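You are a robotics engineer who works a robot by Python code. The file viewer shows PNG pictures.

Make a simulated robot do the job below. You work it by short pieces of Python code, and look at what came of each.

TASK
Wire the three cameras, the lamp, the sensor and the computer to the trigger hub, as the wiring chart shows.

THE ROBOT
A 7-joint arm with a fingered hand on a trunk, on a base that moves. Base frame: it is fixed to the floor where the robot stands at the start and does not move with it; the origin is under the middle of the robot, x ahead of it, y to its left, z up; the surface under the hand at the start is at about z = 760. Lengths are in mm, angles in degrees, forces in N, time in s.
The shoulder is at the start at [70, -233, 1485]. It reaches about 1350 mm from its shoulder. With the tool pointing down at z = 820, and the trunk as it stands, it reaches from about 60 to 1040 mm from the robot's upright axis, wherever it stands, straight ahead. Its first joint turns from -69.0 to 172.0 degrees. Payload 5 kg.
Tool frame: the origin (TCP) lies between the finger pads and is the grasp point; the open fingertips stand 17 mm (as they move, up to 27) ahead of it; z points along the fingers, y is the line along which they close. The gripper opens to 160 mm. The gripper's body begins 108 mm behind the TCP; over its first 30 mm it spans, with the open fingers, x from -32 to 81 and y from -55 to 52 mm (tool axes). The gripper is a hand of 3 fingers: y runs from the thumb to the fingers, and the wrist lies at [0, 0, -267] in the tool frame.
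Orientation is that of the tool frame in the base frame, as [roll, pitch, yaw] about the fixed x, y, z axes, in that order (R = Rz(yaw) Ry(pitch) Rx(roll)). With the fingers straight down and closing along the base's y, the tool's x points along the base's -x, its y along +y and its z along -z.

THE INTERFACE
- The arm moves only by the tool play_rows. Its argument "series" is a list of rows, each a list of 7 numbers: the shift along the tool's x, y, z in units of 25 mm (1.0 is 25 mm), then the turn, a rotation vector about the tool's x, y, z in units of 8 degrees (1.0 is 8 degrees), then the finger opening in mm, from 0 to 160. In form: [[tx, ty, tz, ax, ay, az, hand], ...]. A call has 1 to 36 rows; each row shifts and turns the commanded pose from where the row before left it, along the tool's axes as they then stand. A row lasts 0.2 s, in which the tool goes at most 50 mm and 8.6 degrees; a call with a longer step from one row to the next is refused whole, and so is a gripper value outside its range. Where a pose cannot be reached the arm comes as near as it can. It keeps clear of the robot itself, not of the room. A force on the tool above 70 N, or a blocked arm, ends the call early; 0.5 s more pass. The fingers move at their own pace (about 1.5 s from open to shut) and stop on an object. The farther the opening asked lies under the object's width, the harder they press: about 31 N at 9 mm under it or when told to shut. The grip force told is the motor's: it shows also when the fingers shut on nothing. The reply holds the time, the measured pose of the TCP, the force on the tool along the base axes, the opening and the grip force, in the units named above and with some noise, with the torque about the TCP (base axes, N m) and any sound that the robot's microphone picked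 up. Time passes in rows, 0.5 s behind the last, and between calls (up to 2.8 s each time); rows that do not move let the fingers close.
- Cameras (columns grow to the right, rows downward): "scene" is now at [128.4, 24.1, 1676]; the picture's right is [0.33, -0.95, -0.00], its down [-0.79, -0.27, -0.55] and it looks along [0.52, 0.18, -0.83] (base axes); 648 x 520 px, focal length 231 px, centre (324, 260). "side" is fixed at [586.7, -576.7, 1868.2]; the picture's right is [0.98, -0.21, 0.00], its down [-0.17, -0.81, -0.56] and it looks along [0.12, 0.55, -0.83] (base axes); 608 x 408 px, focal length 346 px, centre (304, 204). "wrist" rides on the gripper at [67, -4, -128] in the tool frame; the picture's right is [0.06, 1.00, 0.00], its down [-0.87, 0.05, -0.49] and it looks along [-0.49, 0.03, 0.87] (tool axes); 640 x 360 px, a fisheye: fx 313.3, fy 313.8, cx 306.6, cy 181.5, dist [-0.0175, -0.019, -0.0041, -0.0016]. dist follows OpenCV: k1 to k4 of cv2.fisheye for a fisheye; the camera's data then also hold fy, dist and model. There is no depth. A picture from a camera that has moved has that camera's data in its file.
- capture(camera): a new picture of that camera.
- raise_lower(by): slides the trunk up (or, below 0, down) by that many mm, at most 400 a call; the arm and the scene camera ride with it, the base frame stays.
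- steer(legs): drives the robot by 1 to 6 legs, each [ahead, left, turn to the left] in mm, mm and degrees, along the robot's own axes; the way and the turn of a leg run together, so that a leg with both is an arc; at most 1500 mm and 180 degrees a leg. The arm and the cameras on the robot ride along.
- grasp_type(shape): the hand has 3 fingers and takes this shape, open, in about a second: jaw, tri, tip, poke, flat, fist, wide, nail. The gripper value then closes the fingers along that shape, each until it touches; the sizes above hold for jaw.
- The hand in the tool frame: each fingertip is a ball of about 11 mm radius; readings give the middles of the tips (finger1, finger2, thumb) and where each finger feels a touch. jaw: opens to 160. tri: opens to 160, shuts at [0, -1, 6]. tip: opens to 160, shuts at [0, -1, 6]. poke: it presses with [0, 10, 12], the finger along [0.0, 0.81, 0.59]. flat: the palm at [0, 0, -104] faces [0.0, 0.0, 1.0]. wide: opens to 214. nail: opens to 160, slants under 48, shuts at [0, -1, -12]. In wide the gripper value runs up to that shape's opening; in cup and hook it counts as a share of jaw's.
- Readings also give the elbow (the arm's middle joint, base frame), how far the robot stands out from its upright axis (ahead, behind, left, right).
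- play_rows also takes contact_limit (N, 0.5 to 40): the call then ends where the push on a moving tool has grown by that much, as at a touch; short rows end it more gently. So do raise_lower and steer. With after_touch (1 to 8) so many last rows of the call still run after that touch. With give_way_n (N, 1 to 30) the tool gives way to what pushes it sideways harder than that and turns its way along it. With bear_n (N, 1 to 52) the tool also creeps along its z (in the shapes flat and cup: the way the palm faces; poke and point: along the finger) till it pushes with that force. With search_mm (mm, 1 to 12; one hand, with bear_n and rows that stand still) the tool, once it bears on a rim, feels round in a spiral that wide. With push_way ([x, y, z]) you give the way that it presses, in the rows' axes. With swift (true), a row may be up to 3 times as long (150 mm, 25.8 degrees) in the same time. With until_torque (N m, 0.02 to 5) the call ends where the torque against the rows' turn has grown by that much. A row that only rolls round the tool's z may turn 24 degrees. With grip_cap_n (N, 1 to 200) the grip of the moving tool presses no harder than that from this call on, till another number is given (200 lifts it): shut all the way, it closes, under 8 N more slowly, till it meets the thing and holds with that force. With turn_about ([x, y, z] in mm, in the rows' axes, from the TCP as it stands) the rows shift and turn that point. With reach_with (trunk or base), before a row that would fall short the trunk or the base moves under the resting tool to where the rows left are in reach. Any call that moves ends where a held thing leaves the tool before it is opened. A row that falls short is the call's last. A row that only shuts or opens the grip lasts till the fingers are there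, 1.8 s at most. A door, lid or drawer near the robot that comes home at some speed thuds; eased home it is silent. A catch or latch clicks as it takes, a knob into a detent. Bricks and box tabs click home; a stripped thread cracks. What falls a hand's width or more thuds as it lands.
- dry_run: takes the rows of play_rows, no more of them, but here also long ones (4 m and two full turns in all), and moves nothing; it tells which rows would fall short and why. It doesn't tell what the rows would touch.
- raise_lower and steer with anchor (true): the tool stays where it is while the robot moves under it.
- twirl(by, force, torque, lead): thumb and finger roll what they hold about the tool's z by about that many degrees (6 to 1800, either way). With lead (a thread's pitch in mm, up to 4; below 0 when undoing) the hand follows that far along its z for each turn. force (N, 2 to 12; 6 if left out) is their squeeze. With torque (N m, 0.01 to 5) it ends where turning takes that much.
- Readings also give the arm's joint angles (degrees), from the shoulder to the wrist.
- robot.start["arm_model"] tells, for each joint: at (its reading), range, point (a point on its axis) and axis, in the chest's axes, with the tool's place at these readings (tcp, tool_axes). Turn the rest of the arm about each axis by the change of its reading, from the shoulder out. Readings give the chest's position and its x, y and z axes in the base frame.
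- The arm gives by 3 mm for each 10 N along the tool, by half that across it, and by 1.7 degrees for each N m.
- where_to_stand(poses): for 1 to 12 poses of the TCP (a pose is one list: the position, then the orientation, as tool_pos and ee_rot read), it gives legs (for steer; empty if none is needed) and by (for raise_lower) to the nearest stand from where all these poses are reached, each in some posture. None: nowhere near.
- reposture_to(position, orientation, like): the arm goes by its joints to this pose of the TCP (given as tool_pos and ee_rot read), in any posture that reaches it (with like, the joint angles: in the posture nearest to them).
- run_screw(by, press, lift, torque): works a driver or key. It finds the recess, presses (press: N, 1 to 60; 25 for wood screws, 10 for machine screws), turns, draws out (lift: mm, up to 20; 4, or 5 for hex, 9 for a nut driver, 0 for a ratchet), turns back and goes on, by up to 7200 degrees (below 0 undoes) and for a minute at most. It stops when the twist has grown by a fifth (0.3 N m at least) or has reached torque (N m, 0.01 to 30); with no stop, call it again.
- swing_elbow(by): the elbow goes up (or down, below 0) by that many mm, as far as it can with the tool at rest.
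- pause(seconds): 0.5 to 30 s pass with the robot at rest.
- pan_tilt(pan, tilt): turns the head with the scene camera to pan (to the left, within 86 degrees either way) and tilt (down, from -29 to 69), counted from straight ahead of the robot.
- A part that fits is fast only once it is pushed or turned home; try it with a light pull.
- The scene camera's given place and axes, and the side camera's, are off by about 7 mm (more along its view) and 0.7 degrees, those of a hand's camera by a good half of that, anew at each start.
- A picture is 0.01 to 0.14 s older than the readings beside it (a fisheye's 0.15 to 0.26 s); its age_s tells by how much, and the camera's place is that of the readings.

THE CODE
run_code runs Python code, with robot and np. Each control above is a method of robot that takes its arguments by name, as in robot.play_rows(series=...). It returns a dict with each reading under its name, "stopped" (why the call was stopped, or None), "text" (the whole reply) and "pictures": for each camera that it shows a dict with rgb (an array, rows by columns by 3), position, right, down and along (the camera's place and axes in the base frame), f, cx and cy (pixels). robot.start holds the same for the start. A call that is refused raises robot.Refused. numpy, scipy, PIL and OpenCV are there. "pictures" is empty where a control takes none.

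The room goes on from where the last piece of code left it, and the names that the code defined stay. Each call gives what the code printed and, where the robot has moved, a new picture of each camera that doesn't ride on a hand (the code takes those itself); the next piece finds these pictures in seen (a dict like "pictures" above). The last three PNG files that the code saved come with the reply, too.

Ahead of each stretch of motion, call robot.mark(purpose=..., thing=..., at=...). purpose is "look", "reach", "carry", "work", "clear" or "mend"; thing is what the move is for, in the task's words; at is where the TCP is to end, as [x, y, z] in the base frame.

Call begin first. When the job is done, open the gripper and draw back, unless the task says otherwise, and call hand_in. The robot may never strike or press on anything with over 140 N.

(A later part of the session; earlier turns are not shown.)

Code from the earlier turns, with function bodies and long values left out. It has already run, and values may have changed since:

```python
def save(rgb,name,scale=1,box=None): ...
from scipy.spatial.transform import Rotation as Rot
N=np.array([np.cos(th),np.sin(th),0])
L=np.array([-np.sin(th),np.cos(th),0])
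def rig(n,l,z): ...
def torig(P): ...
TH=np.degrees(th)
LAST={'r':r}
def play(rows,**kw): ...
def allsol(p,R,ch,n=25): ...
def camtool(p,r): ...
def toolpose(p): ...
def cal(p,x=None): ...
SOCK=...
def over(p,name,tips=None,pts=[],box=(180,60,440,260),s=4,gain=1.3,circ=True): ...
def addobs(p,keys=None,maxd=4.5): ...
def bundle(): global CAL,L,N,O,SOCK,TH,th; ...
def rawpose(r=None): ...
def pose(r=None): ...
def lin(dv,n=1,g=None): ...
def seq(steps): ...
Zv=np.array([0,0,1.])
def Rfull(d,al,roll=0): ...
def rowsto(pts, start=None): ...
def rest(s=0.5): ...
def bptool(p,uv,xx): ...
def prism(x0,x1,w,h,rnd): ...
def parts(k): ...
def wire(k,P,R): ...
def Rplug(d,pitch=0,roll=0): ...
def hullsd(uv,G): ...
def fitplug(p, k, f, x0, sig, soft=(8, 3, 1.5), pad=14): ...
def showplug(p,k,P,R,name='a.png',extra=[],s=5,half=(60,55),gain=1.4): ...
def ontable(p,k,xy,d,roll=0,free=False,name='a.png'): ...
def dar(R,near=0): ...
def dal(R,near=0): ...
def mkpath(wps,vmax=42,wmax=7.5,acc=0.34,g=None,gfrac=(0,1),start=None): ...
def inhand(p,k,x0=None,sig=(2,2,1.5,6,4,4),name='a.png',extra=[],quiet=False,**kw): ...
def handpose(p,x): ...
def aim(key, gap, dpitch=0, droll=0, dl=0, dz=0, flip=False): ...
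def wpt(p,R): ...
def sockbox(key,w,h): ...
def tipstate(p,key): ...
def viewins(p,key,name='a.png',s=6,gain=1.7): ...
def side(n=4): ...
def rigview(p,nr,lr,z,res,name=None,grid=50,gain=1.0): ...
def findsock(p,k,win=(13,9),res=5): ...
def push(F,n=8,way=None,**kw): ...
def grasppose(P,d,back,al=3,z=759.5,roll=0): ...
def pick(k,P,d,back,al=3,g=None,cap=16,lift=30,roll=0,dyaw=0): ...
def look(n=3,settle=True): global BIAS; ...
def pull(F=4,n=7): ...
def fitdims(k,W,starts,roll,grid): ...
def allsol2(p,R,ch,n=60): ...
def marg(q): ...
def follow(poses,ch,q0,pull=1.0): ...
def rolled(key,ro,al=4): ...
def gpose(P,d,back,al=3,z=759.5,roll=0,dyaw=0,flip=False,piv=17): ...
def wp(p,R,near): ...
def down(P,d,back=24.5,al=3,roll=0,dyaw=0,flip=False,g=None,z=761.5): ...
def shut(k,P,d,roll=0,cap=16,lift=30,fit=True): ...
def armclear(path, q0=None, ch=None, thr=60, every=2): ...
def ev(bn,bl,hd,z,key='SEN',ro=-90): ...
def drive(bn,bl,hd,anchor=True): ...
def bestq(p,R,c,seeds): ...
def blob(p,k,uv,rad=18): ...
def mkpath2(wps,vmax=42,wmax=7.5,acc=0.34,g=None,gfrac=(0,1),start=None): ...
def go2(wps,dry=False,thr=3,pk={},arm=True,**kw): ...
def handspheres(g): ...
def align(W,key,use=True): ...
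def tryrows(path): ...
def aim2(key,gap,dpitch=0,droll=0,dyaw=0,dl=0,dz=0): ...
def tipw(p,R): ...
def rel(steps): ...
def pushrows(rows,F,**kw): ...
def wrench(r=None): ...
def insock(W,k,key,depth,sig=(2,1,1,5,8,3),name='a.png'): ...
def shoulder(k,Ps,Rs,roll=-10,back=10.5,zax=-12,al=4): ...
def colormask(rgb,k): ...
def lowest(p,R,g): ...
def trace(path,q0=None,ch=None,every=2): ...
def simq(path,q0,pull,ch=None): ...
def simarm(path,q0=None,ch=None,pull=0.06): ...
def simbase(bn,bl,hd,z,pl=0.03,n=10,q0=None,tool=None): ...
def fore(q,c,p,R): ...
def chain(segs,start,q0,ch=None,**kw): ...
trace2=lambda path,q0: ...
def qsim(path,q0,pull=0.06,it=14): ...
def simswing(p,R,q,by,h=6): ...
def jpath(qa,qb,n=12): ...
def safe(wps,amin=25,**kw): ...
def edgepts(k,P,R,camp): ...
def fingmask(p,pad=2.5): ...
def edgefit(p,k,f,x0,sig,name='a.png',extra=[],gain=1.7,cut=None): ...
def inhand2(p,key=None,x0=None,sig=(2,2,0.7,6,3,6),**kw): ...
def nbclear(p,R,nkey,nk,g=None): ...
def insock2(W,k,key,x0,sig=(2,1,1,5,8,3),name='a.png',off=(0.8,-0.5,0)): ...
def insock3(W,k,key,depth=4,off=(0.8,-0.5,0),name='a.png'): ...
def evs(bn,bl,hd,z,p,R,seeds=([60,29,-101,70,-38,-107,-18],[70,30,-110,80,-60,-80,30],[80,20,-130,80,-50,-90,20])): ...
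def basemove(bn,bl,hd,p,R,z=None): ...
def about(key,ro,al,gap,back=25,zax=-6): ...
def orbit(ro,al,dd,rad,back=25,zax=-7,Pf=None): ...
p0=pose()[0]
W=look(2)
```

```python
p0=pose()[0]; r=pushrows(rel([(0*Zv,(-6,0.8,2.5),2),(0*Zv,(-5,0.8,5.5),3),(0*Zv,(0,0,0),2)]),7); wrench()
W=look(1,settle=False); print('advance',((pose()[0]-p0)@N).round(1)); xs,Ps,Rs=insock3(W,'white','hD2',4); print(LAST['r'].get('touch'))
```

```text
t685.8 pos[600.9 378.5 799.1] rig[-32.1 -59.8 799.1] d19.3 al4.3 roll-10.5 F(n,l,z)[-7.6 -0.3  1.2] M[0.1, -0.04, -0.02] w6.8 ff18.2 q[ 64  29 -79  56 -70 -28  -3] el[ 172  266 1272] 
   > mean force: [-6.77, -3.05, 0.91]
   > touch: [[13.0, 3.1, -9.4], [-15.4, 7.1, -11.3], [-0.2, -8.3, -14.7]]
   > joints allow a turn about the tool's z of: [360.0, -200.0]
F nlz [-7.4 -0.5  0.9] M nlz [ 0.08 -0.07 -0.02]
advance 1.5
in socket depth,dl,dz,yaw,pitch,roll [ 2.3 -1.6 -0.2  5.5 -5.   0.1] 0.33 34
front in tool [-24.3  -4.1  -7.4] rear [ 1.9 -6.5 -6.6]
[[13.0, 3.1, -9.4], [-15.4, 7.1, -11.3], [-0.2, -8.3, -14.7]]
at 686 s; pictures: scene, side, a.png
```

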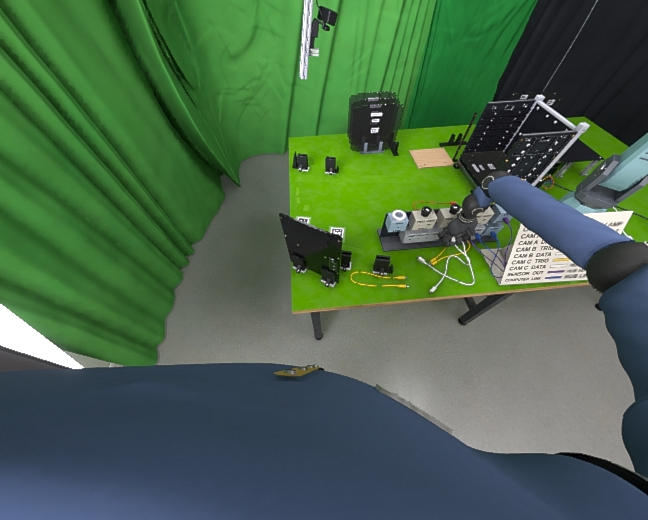

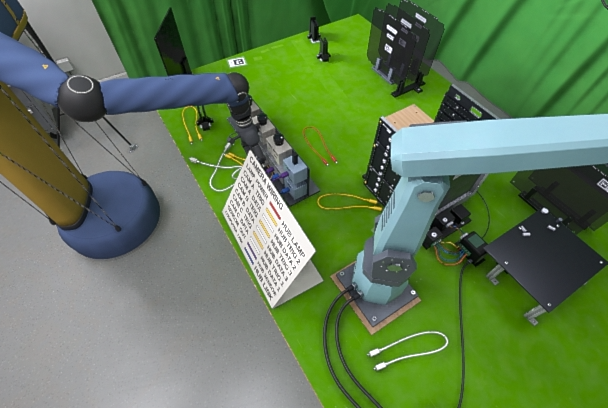

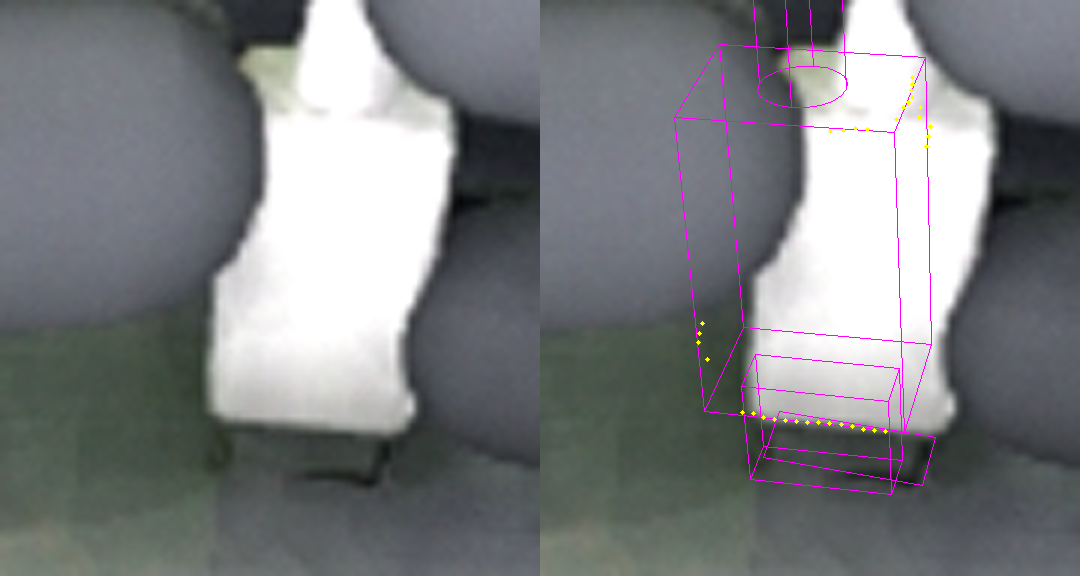

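```python
p0=pose()[0]; r=pushrows(rel([(-Zv*0.3,(1.5,0,0),2),(0*Zv,(0,0,0),4)]),12,grip_cap_n=11); wrench()
W=look(1,settle=False); print('advance',((pose()[0]-p0)@N).round(1)); x=inhand2(W,'hD2',x0=[-24.5,-1.3,-7,-2,-1,5],sig=(2,1.5,1,4,3,6),cut=0.5); print(LAST['r'].get('touch'))
```

```text
t687.1 pos[605.2 379.9 800.5] rig[-27.6 -60.  800.5] d19.7 al4.1 roll-9.2 F(n,l,z)[-11.2  -0.9   0.5] M[0.08, -0.1, -0.01] w7.2 ff11.2 q[ 64  29 -78  55 -70 -27  -4] el[ 172  266 1272] 
   > mean force: [-10.22, -3.7, 1.66]
   > touch: [[13.1, 2.6, -8.1], [-15.1, 7.1, -11.0], [0.5, -8.8, -13.5]]
   > joints allow a turn about the tool's z of: [360.0, -200.0]
F nlz [-10.9   0.    1.7] M nlz [ 0.04 -0.12 -0.01]
advance -0.1
in hand [-24.3  -0.9  -7.3  -0.9  -2.2   3.2] rms 0.35 50
[[13.1, 2.6, -8.1], [-15.1, 7.1, -11.0], [0.5, -8.8, -13.5]]
at 687 s; pictures: scene, side, a.png
```

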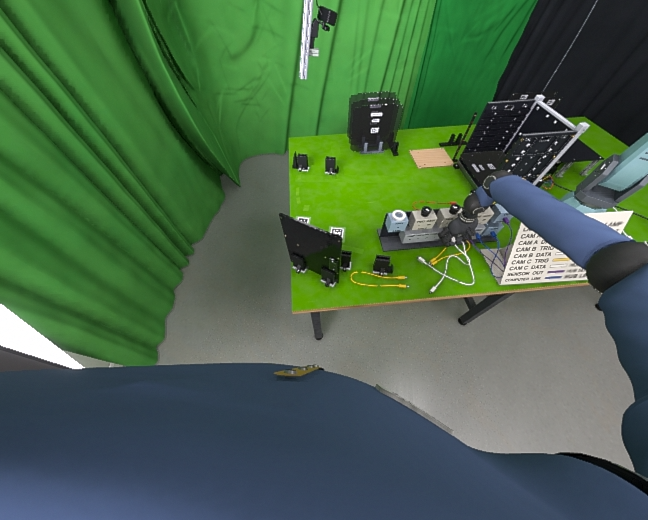

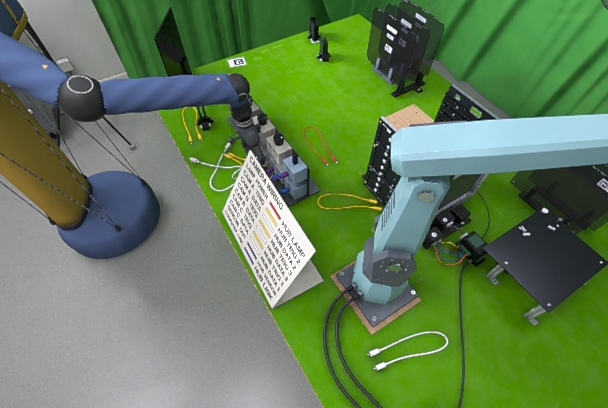

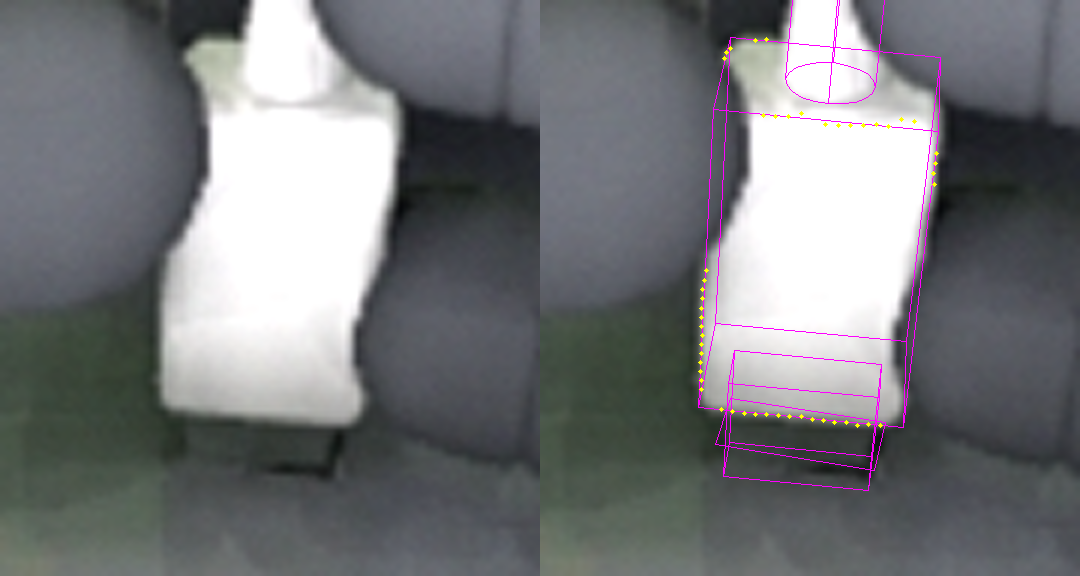

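```python
p0=pose()[0]; r=pushrows(rel([(0*Zv,(3,0,-4),2),(0*Zv,(4,0,-2.5),4),(0*Zv,(0,0,0),1)]),10); wrench()
W=look(1,settle=False); print('advance',((pose()[0]-p0)@N).round(1)); x=inhand2(W,'hD2',x0=[-24.3,-1.3,-7,-2,-1,0],sig=(2,1.5,1,4,3,6),cut=0.5); print(LAST['r'].get('touch'))
```

```text
t688.8 pos[600.9 382.9 800.7] rig[-30.6 -55.7 800.7] d13.1 al3.9 roll-2.6 F(n,l,z)[-10.4  -0.8   1. ] M[0.0, -0.08, -0.01] w7.1 ff10.9 q[ 63  28 -75  51 -72 -22  -2] el[ 173  270 1269] 
   > touch: [[14.2, 2.5, -7.8], [-14.3, 8.6, -11.1], [-0.9, -10.3, -13.1]]
   > joints allow a turn about the tool's z of: [360.0, -210.0]
F nlz [-10.4  -0.8   1. ] M nlz [-0.03 -0.08 -0.01]
advance 0.7
in hand [-23.6  -0.4  -6.7   0.9  -0.4   0.1] rms 0.28 50
[[14.2, 2.5, -7.8], [-14.3, 8.6, -11.1], [-0.9, -10.3, -13.1]]
at 689 s; pictures: scene, side, a.png
```

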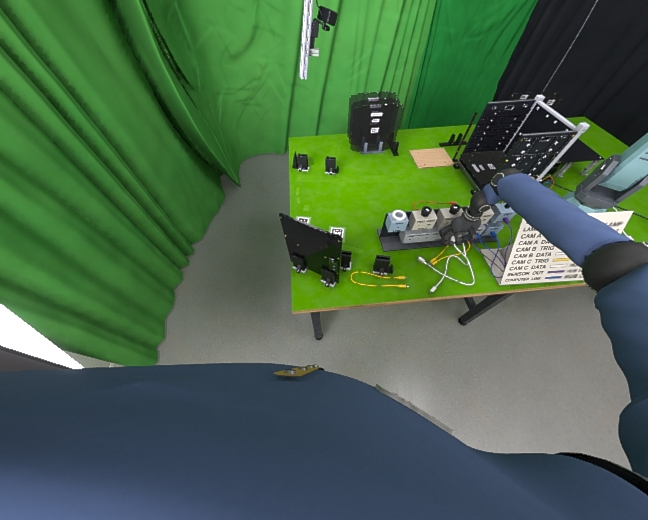

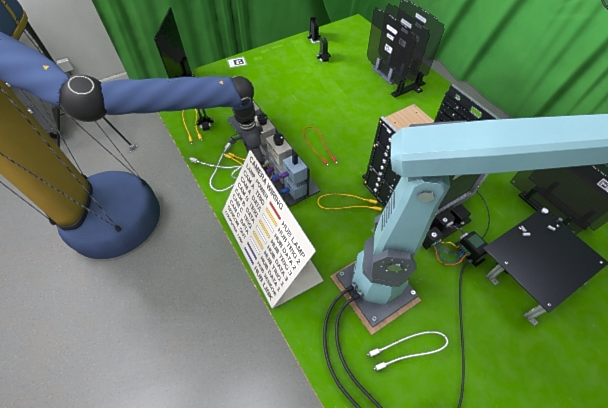

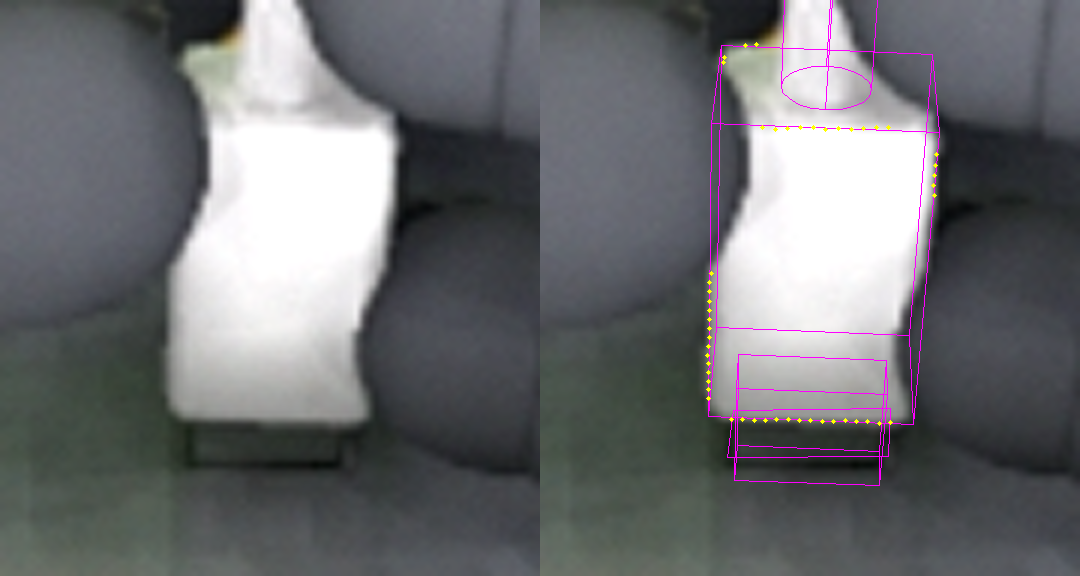

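```python
p0=pose()[0]; r=pushrows(rel([(Zv*0.9,(1.2,-1,0),3),(0*Zv,(0,0,0),2)]),10,grip_cap_n=15); wrench()
W=look(1,settle=False); print('advance',((pose()[0]-p0)@N).round(1)); x=inhand2(W,'hD2',x0=x,sig=(2,1.5,1,4,3,6),cut=0.5); print(LAST['r'].get('touch'))
```

```text
t690.0 pos[601.8 383.4 801.9] rig[-29.6 -55.6 801.9] d13.2 al2.8 roll-1.4 F(n,l,z)[-10.   -0.1   1.4] M[-0.01, -0.13, 0.04] w7.0 ff15.2 q[ 64  28 -74  49 -73 -20  -2] el[ 180  281 1270] 
   > mean force: [-9.88, -3.34, 0.79]
   > touch: [[13.9, 1.9, -7.8], [-15.3, 8.7, -10.8], [-0.2, -11.2, -12.1]]
   > joints allow a turn about the tool's z of: [360.0, -200.0]
F nlz [-10.4   0.2   0.8] M nlz [-0.05 -0.12  0.04]
advance 0.2
in hand [-23.4  -0.5  -7.    1.2  -0.   -1.3] rms 0.18 46
[[13.9, 1.9, -7.8], [-15.3, 8.7, -10.8], [-0.2, -11.2, -12.1]]
at 690 s; pictures: scene, side, a.png
```

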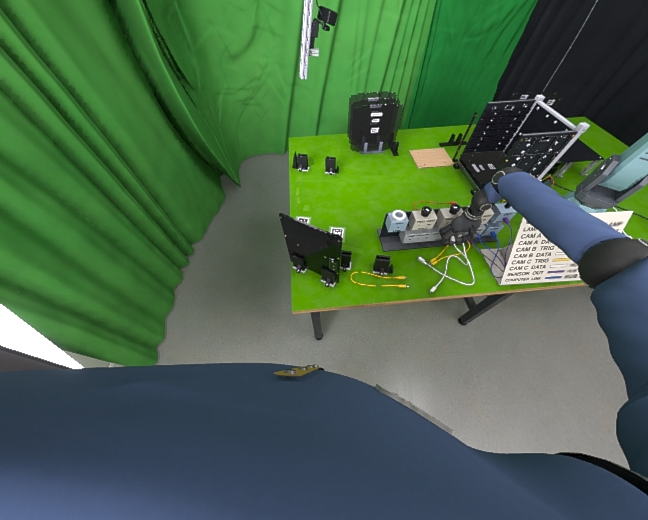

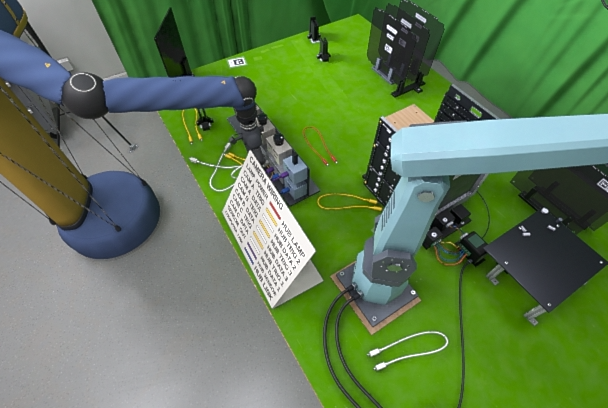

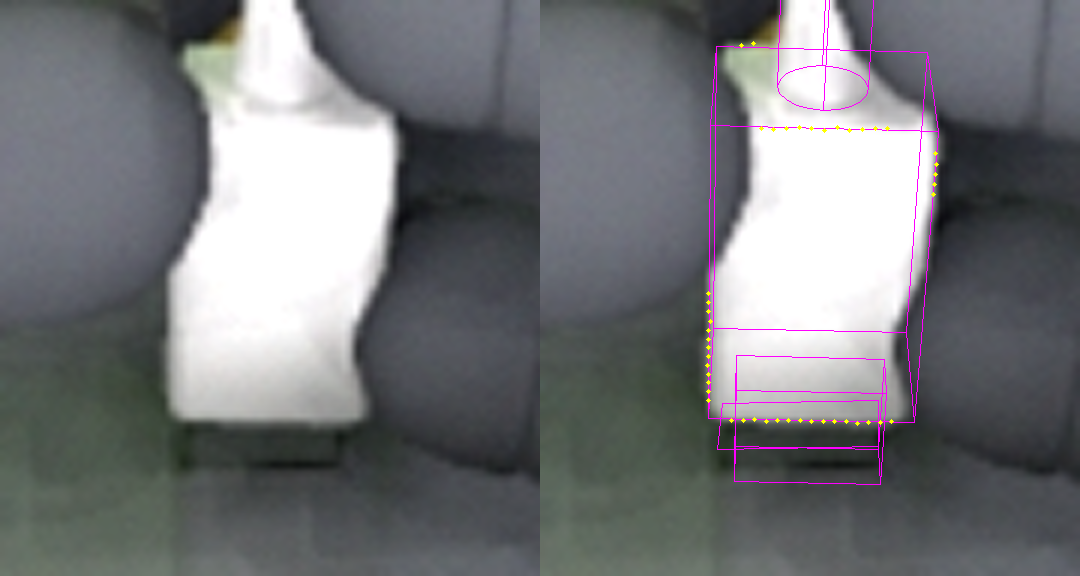

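```python
p0=pose()[0]; r=pushrows(rel([(0*Zv,(-3,0.5,2),2),(-Zv*0.5,(-6.5,2,3.5),3),(0*Zv,(0,0,0),3)]),10,grip_cap_n=5); wrench()
W=look(1,settle=False); print('advance',((pose()[0]-p0)@N).round(1)); x=inhand2(W,'hD2',x0=[-22.5,-1,-7,0,0,8],sig=(2,1.5,1,4,3,6),cut=0.5); print(LAST['r'].get('touch'))
```

```text
t691.8 pos[605.  382.  801.9] rig[-27.  -58.  801.9] d18.3 al5.7 roll-10.2 F(n,l,z)[-10.    0.5   1.5] M[0.08, -0.08, -0.06] w6.9 ff5.1 q[ 63  30 -78  57 -69 -28  -3] el[ 168  262 1268] 
   > mean force: [-9.08, -3.71, 1.02]
   > touch: [[14.8, 0.9, -8.0], [-14.5, 6.9, -10.1], [-0.5, -11.8, -10.8]]
   > joints allow a turn about the tool's z of: [360.0, -200.0]
F nlz [-9.8 -0.4  1. ] M nlz [ 0.05 -0.1  -0.06]
advance 0.8
in hand [-23.4  -1.4  -7.1  -1.3  -5.4   7.1] rms 0.44 56
[[14.8, 0.9, -8.0], [-14.5, 6.9, -10.1], [-0.5, -11.8, -10.8]]
at 692 s; pictures: scene, side, a.png
```

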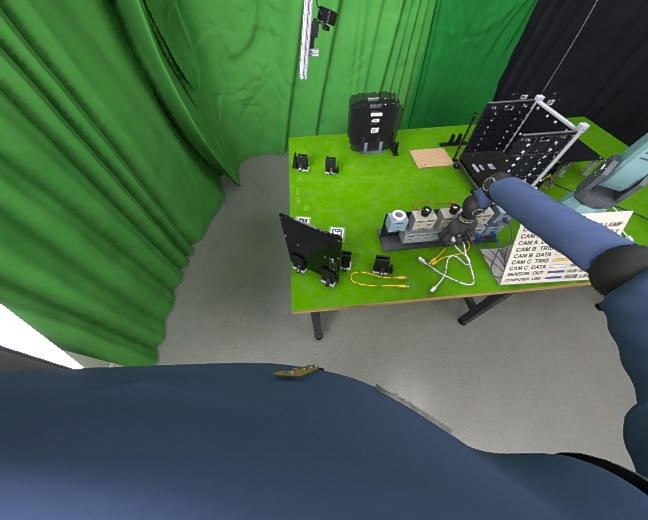

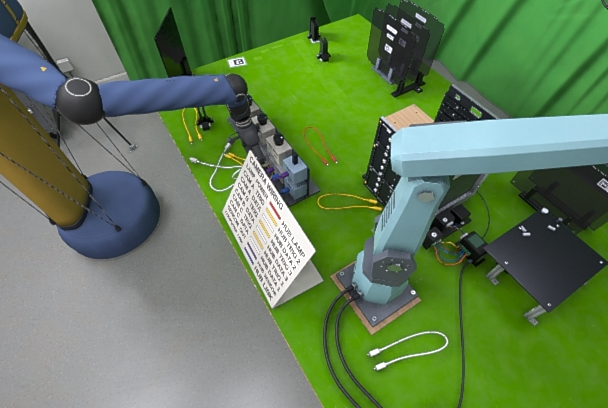

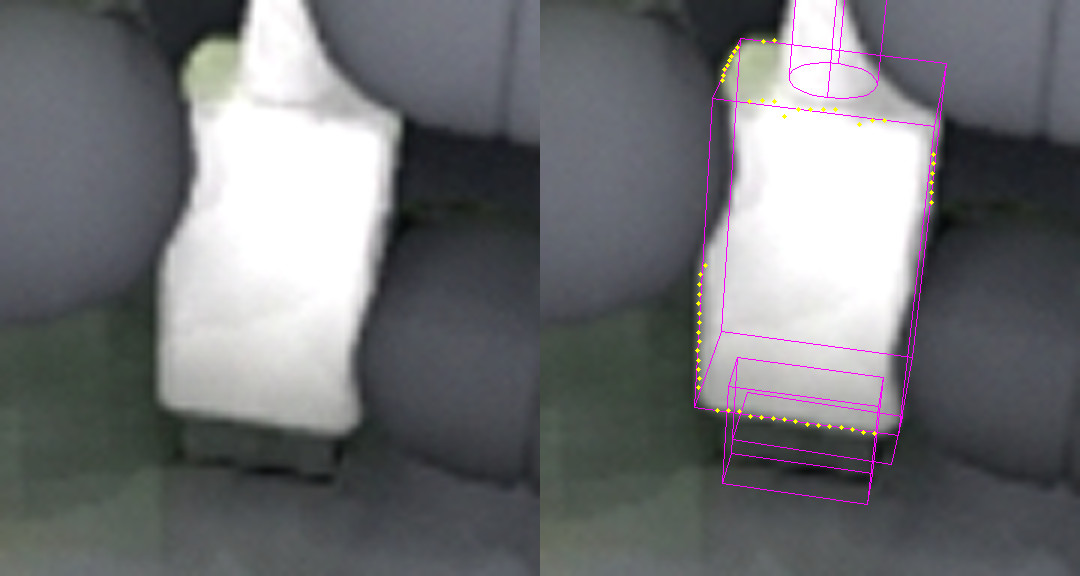

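```python
p0=pose()[0]; r=pushrows(rel([(-N*2.5,(1.5,0,0),1),(Zv*2.0,(1.5,-2,0),4),(0*Zv,(0,0,0),2)]),3.5,grip_cap_n=6); wrench()
W=look(1,settle=False); print('advance',((pose()[0]-p0)@N).round(1)); x=inhand2(W,'hD2',x0=[-23,-1,-6,0,0,5],sig=(2,1.5,1,4,3,6),cut=0.5); print(LAST['r'].get('touch'))
```

```text
t693.5 pos[601.1 379.2 803.7] rig[-31.7 -59.2 803.7] d18.8 al3.7 roll-7.9 F(n,l,z)[-3.4 -2.   0.1] M[0.01, -0.03, -0.05] w6.3 ff5.7 q[ 64  29 -78  54 -71 -26  -4] el[ 177  273 1273] 
   > mean force: [-2.62, -1.36, -0.01]
   > touch: [[14.1, 1.7, -7.2], [-15.2, 7.1, -9.9], [0.1, -9.1, -12.1]]
   > joints allow a turn about the tool's z of: [360.0, -200.0]
F nlz [-2.9 -0.4 -0. ] M nlz [-0.   -0.03 -0.05]
advance -2.0
in hand [-23.2  -0.8  -5.8   0.2   0.2   4.3] rms 0.37 47
[[14.1, 1.7, -7.2], [-15.2, 7.1, -9.9], [0.1, -9.1, -12.1]]
at 693 s; pictures: scene, side, a.png
```

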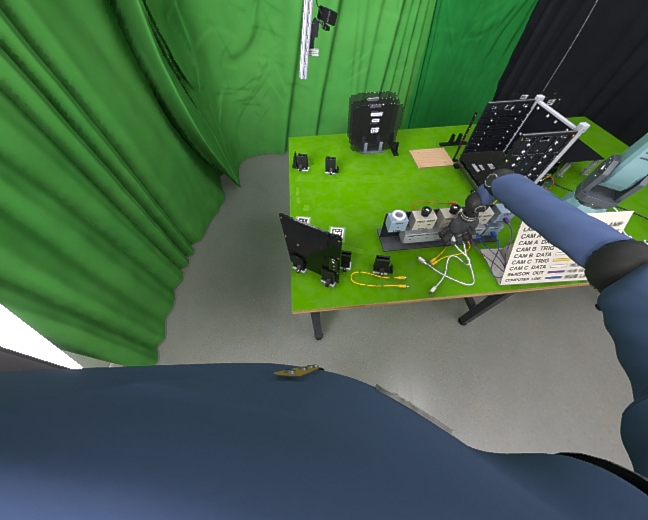

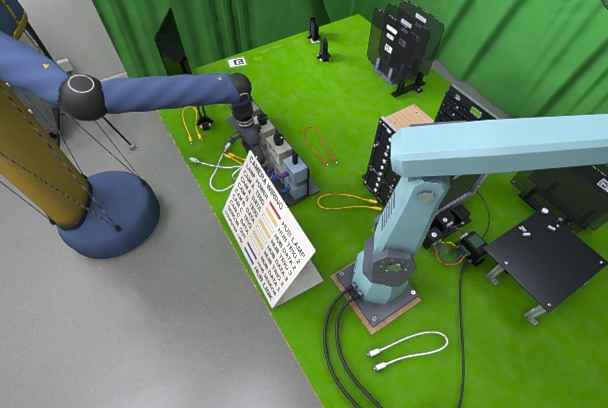

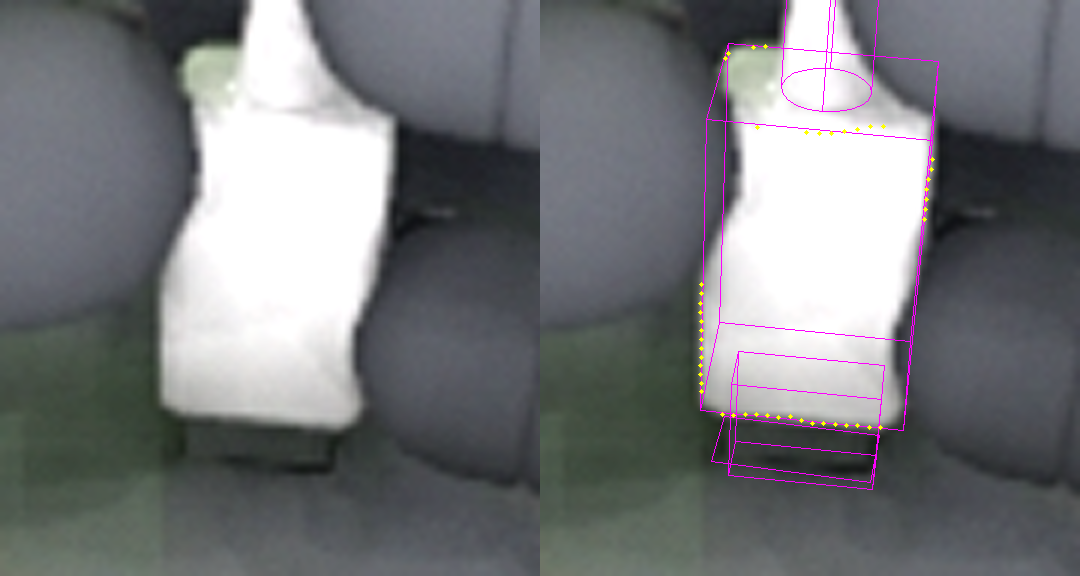

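```python
p0=pose()[0]; r=pushrows(rel([(0*Zv,(5,0,-2),4),(Zv*0.6,(0,0,0),1),(-Zv*0.6,(0,0,0),1),(0*Zv,(0,0,0),1)]),4.5,grip_cap_n=7); wrench()
W=look(1,settle=False); print('advance',((pose()[0]-p0)@N).round(1)); x=inhand2(W,'hD2',x0=[-23,-1,-6,0,0,3],sig=(2,1.5,1,4,3,6),cut=0.5,gain=2.2); print(LAST['r'].get('touch'))
```

```text
t695.0 pos[603.5 381.7 802.4] rig[-28.6 -57.7 802.4] d16.9 al3.2 roll-2.6 F(n,l,z)[-3.6 -1.5  1.1] M[0.01, -0.03, -0.07] w6.2 ff7.0 q[ 64  28 -75  50 -72 -21  -5] el[ 176  274 1276] 
   > touch: [[14.6, 2.0, -7.9], [-15.5, 6.7, -11.3], [-0.6, -8.9, -11.7]]
   > joints allow a turn about the tool's z of: [360.0, -200.0]
F nlz [-3.6 -1.5  1.1] M nlz [-0.   -0.03 -0.07]
advance 0.4
in hand [-22.5  -1.2  -6.2   0.6  -1.3  -0.7] rms 0.33 46
[[14.6, 2.0, -7.9], [-15.5, 6.7, -11.3], [-0.6, -8.9, -11.7]]
at 695 s; pictures: scene, side, a.png
```

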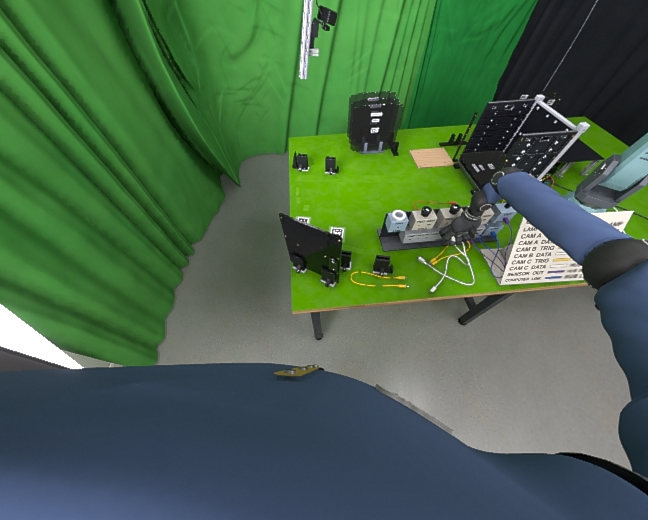

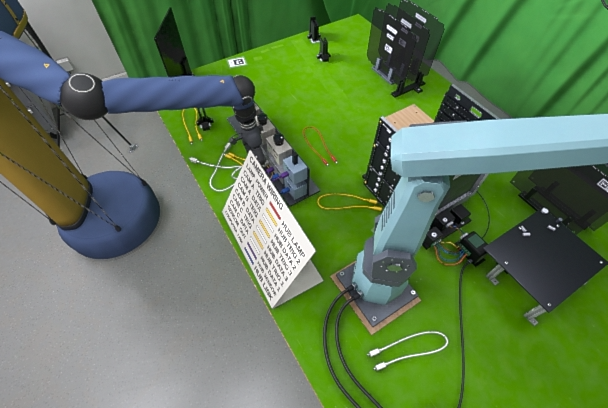

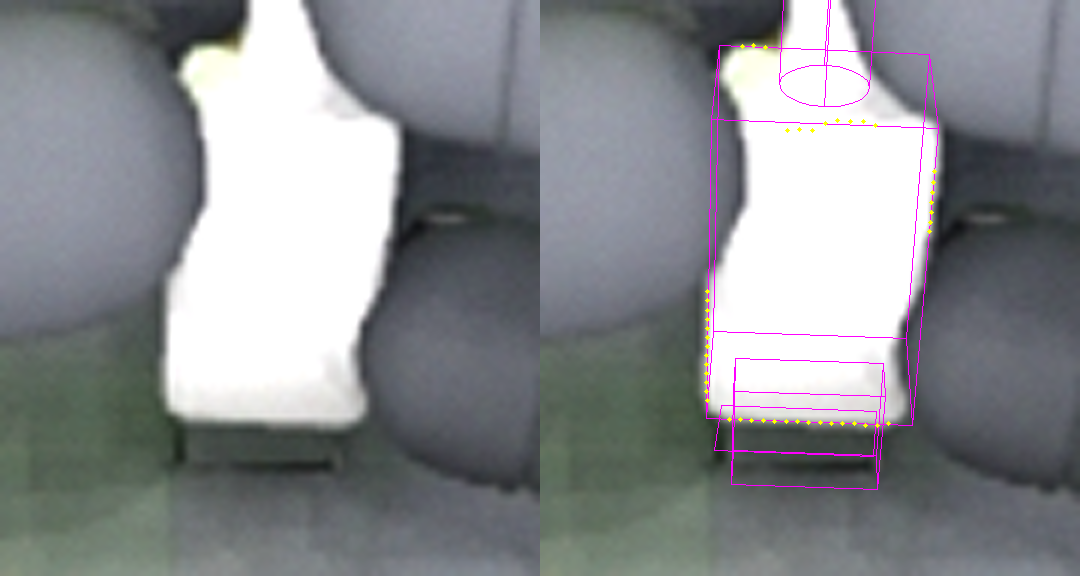

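```python
def relc(steps,c=(-7,-1,-7)):
    p,R=pose(); pts=[]
    for dv,(ro,pi,ya),n in steps:
        T=p+R@np.array(c,float); dR=Rot.from_rotvec(np.radians(N*ro-L*pi+Zv*ya)).as_matrix(); p=T+dR@(p-T)+np.asarray(dv,float); R=dR@R; pts.append((p,R,None,n))
    return rowsto(pts)
p0=pose()[0]; r=pushrows(relc([(Zv*2.0-L*0.8,(-7.5,3,2),4)]),4,grip_cap_n=5)
r=pushrows(lin([0,0,0],7),15,grip_cap_n=9); wrench()
W=look(1,settle=False); print('advance',((pose()[0]-p0)@N).round(1)); x=inhand2(W,'hD2',x0=[-22,-1,-6,0,3,7],sig=(2,1.5,1,4,3,6),cut=0.5,gain=1.6); print(LAST['r'].get('touch'))
```

```text
t696.4 pos[600.9 380.7 804.9] rig[-31.3 -57.8 804.9] d18.2 al6.5 roll-9.5 F(n,l,z)[-2.8 -0.5 -1. ] M[-0.01, 0.02, -0.01] w5.8 ff4.5 q[ 63  30 -78  58 -69 -28  -2] el[ 163  253 1270] 
   > touch: [[13.9, 1.8, -8.3], [-15.5, 7.3, -10.5], [-0.2, -8.5, -11.0]]
   > joints allow a turn about the tool's z of: [360.0, -200.0]
t698.0 pos[605.1 382.1 807.4] rig[-26.9 -57.9 807.4] d18.2 al6.5 roll-9.5 F(n,l,z)[-11.6  -1.2   1.5] M[0.1, -0.07, 0.01] w6.2 ff9.0 q[ 63  30 -78  57 -68 -28  -3] el[ 167  260 1270] 
   > mean force: [-9.61, -4.66, 0.97]
   > touch: [[12.5, 2.8, -8.4], [-14.8, 7.0, -10.6], [0.2, -9.2, -9.7]]
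   > joints allow a turn about the tool's z of: [360.0, -200.0]
F nlz [-10.6  -1.1   1. ] M nlz [ 0.07 -0.1   0.01]
advance 4.8
in hand [-21.7  -0.1  -5.7   4.2   3.8   4.5] rms 0.31 35
[[12.5, 2.8, -8.4], [-14.8, 7.0, -10.6], [0.2, -9.2, -9.7]]
at 698 s; pictures: scene, side, a.png
```

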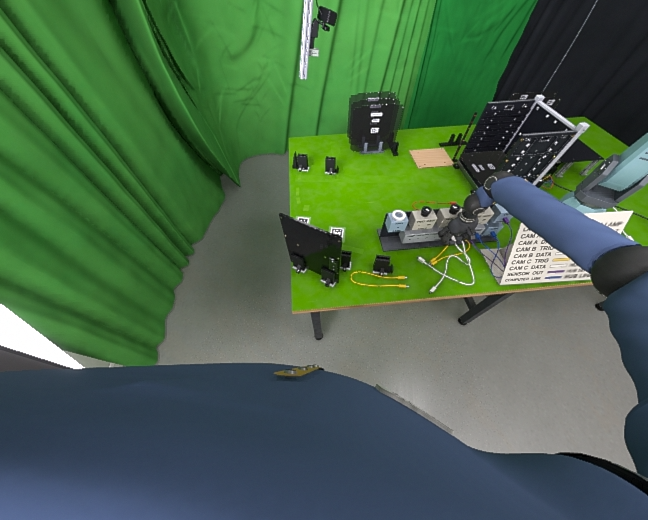

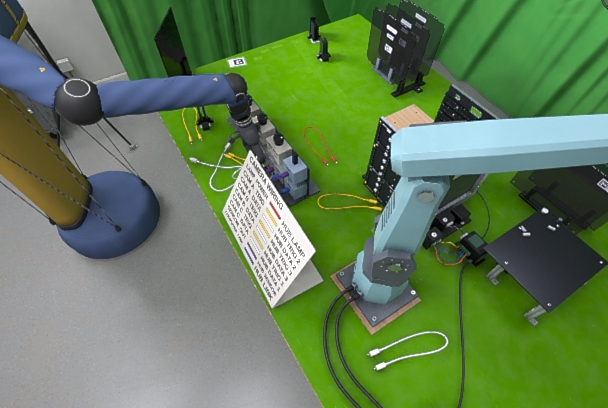

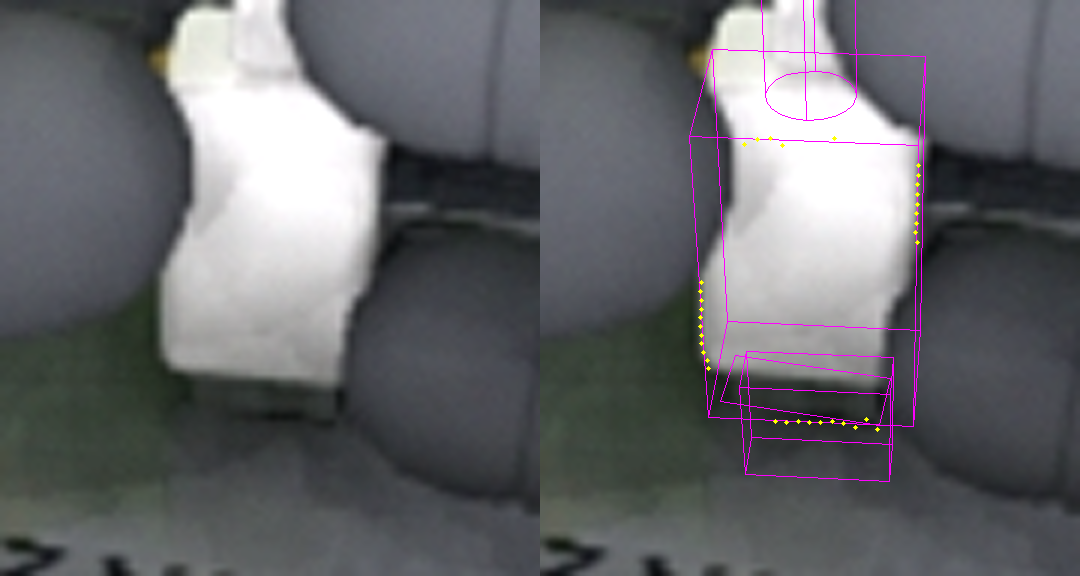

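```python
r=play(lin(-N*3.5,1)+lin([0,0,0],1,19),grip_cap_n=5)
p,R=pose(); l,z=SOCK['hD2']
Ps=rig(-6,l-0.5,z); Rs=Rplug(TH,-3,0); ps,Rsh=shoulder('white',Ps,Rs); print(torig(ps).round(1),torig(p).round(1))
r=play(rowsto([(p-N*11+Zv*0.5,Rsh,21,2),(ps-N*2,Rsh,21,2)]))
W=look(3); wrench(); xs,Ps,Rs=insock3(W,'white','hD2',3)
```

```text
t699.4 pos[607.5 383.1 803. ] rig[-24.3 -57.9 803. ] d18.3 al6.5 roll-9.7 F(n,l,z)[-0.3  0.   0.8] M[-0.02, -0.03, 0.03] w20.1 ff0.1 q[ 63  30 -78  58 -68 -28  -3] el[ 165  256 1270] 
   > touch: [-, [-25.3, 46.1, -19.0], -]
   > joints allow a turn about the tool's z of: [360.0, -200.0]
[-41.9 -61.3 795.7] [-24.3 -57.9 803. ]
t700.5 pos[590.4 372.9 794.8] rig[-43.9 -61.6 794.8] d20.2 al4.3 roll-10.1 F(n,l,z)[ 0.6 -1.  -0.2] M[-0.01, -0.03, 0.0] w21.2 ff0.1 q[ 63  31 -78  58 -70 -28  -4] el[ 162  257 1269] 
   > joints allow a turn about the tool's z of: [360.0, -200.0]
F nlz [ 0.2 -0.   0. ] M nlz [ 0.02  0.   -0.02]
in socket depth,dl,dz,yaw,pitch,roll [ 3.2 -0.9  0.3  5.6 -6.4 -4.4] 0.37 117
front in tool [-40.1  -2.   -8.2] rear [-13.9  -4.   -6.9]
at 701 s; pictures: scene, side, a.png
```

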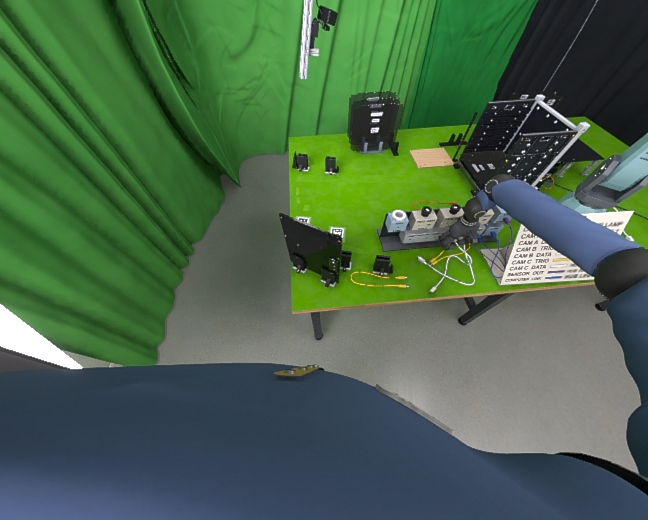

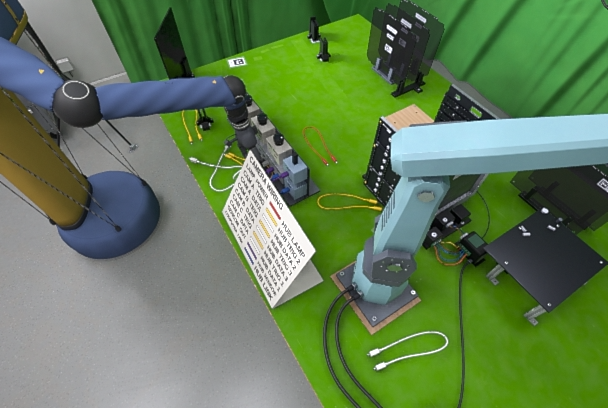

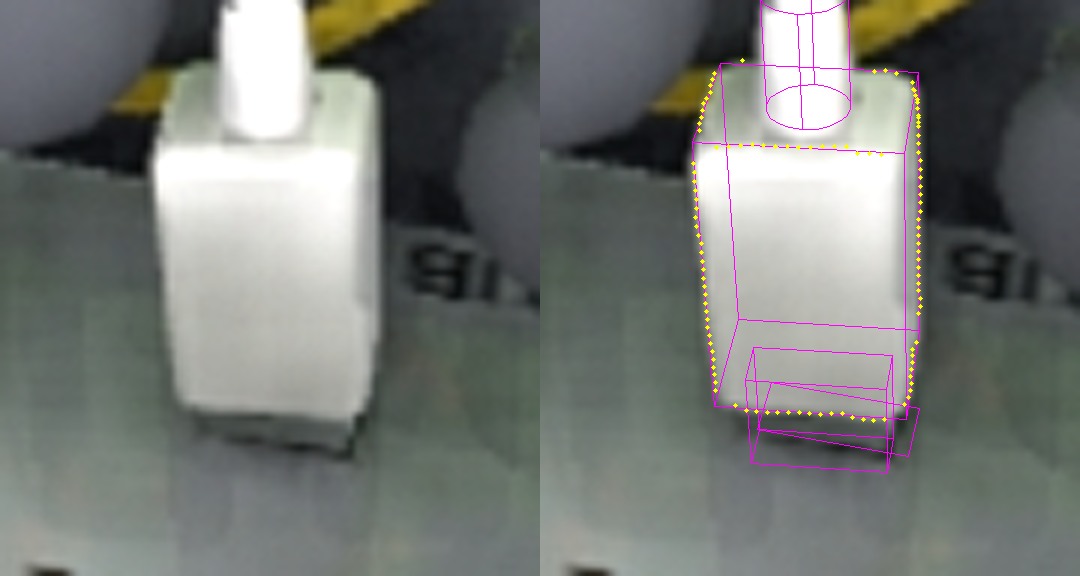

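```python
ps,Rsh=shoulder('white',Ps,Rs); ps=ps+L*1.8+Zv*0.7; print(torig(ps).round(1),torig(pose()[0]).round(1))
r=play(rowsto([(ps,Rsh,19,2)])+lin([0,0,0],1,0),grip_cap_n=4)
p0=pose()[0]; r=pushrows(lin(Zv*2.6+L*0.8,2)+lin([0,0,0],8),17,grip_cap_n=7); print('advance',((pose()[0]-p0)@N).round(1)); wrench()
W=look(1,settle=False); save(np.clip(W['rgb']*1.5,0,255),'b.png',5,(200,150,400,300))
```

```text
[-41.2 -63.7 794.4] [-45.  -61.7 797.9]
t702.6 pos[593.4 372.5 794.2] rig[-41.2 -62.9 794.2] d20.2 al4.3 roll-10.1 F(n,l,z)[-0.6  0.1  1.3] M[0.0, 0.01, -0.03] w7.5 ff3.5 q[ 63  30 -78  57 -70 -28  -4] el[ 163  259 1265] 
   > touch: [-, -, [-4.9, -28.0, -10.1]]
   > joints allow a turn about the tool's z of: [360.0, -200.0]
t704.8 pos[599.8 373.7 796.5] rig[-34.7 -64.  796.5] d19.6 al3.9 roll-10.1 F(n,l,z)[-16.7   0.8   0.8] M[0.05, -0.3, -0.19] w5.9 ff7.1 q[ 64  29 -78  55 -70 -28  -5] el[ 172  267 1271] 
   > mean force: [-12.53, -4.25, 1.48]
   > touch: [[8.7, 1.4, -14.5], [-14.9, 8.9, -10.8], [-3.4, -19.4, -11.9]]
   > joints allow a turn about the tool's z of: [360.0, -200.0]
advance 6.4
F nlz [-13.2   0.3   1.5] M nlz [-0.06 -0.3  -0.19]
at 705 s; pictures: scene, side, b.png
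```

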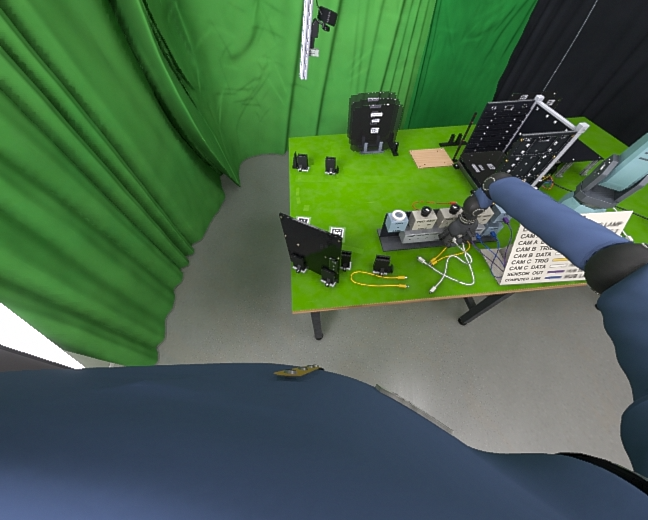

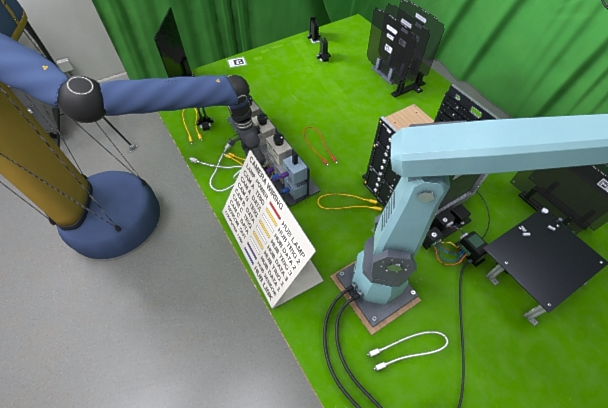

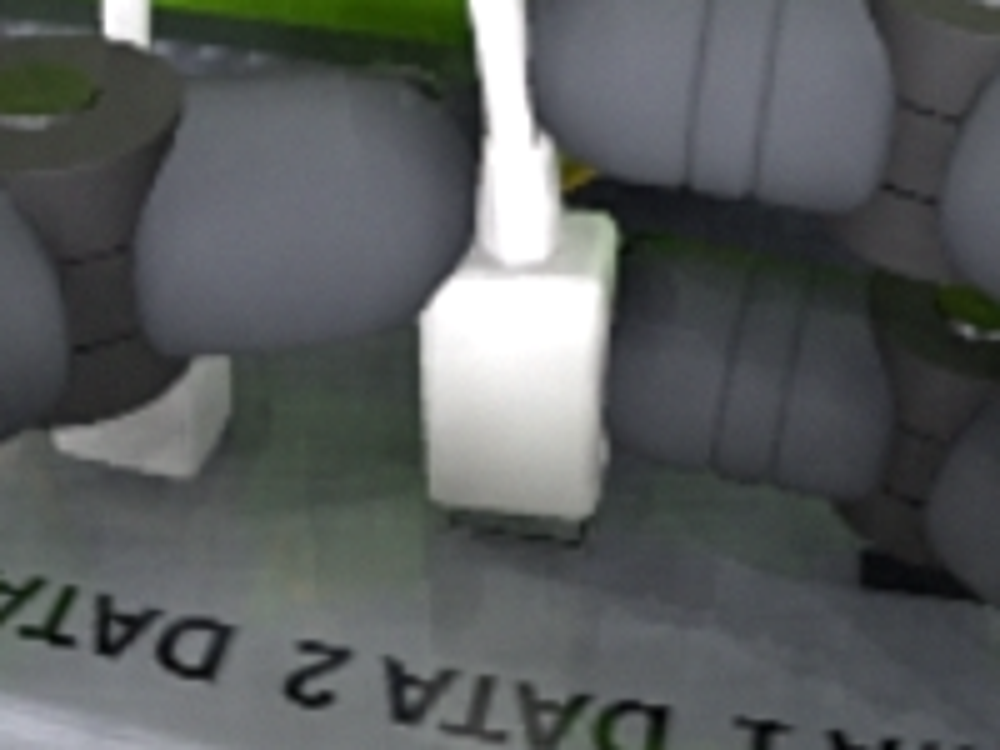

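```python
p0=pose()[0]; r=pushrows(lin(-N*3+L*2+Zv*0.8,1)+lin(L*2.6+Zv*0.8,2)+lin([0,0,0],7),18,grip_cap_n=7); print('advance',((pose()[0]-p0)@N).round(1)); wrench()
W=look(1,settle=False); save(np.clip(W['rgb']*1.5,0,255),'b.png',5,(200,150,400,300))
```

```text
t707.1 pos[606.5 383.6 798.4] rig[-25.1 -57.  798.4] d19.8 al3.9 roll-10.1 F(n,l,z)[-11.8  -0.4   2.9] M[-0.04, -0.19, -0.05] w5.2 ff7.1 q[ 64  28 -78  54 -70 -28  -5] el[ 177  276 1269] 
   > mean force: [-9.7, -4.89, 2.81]
   > touch: [[11.1, 4.3, -16.3], [-15.0, 7.0, -11.0], [-1.4, -17.6, -12.4]]
   > joints allow a turn about the tool's z of: [360.0, -200.0]
advance 9.0
F nlz [-10.8  -1.3   2.8] M nlz [-0.1  -0.16 -0.05]
at 707 s; pictures: scene, side, b.png
```

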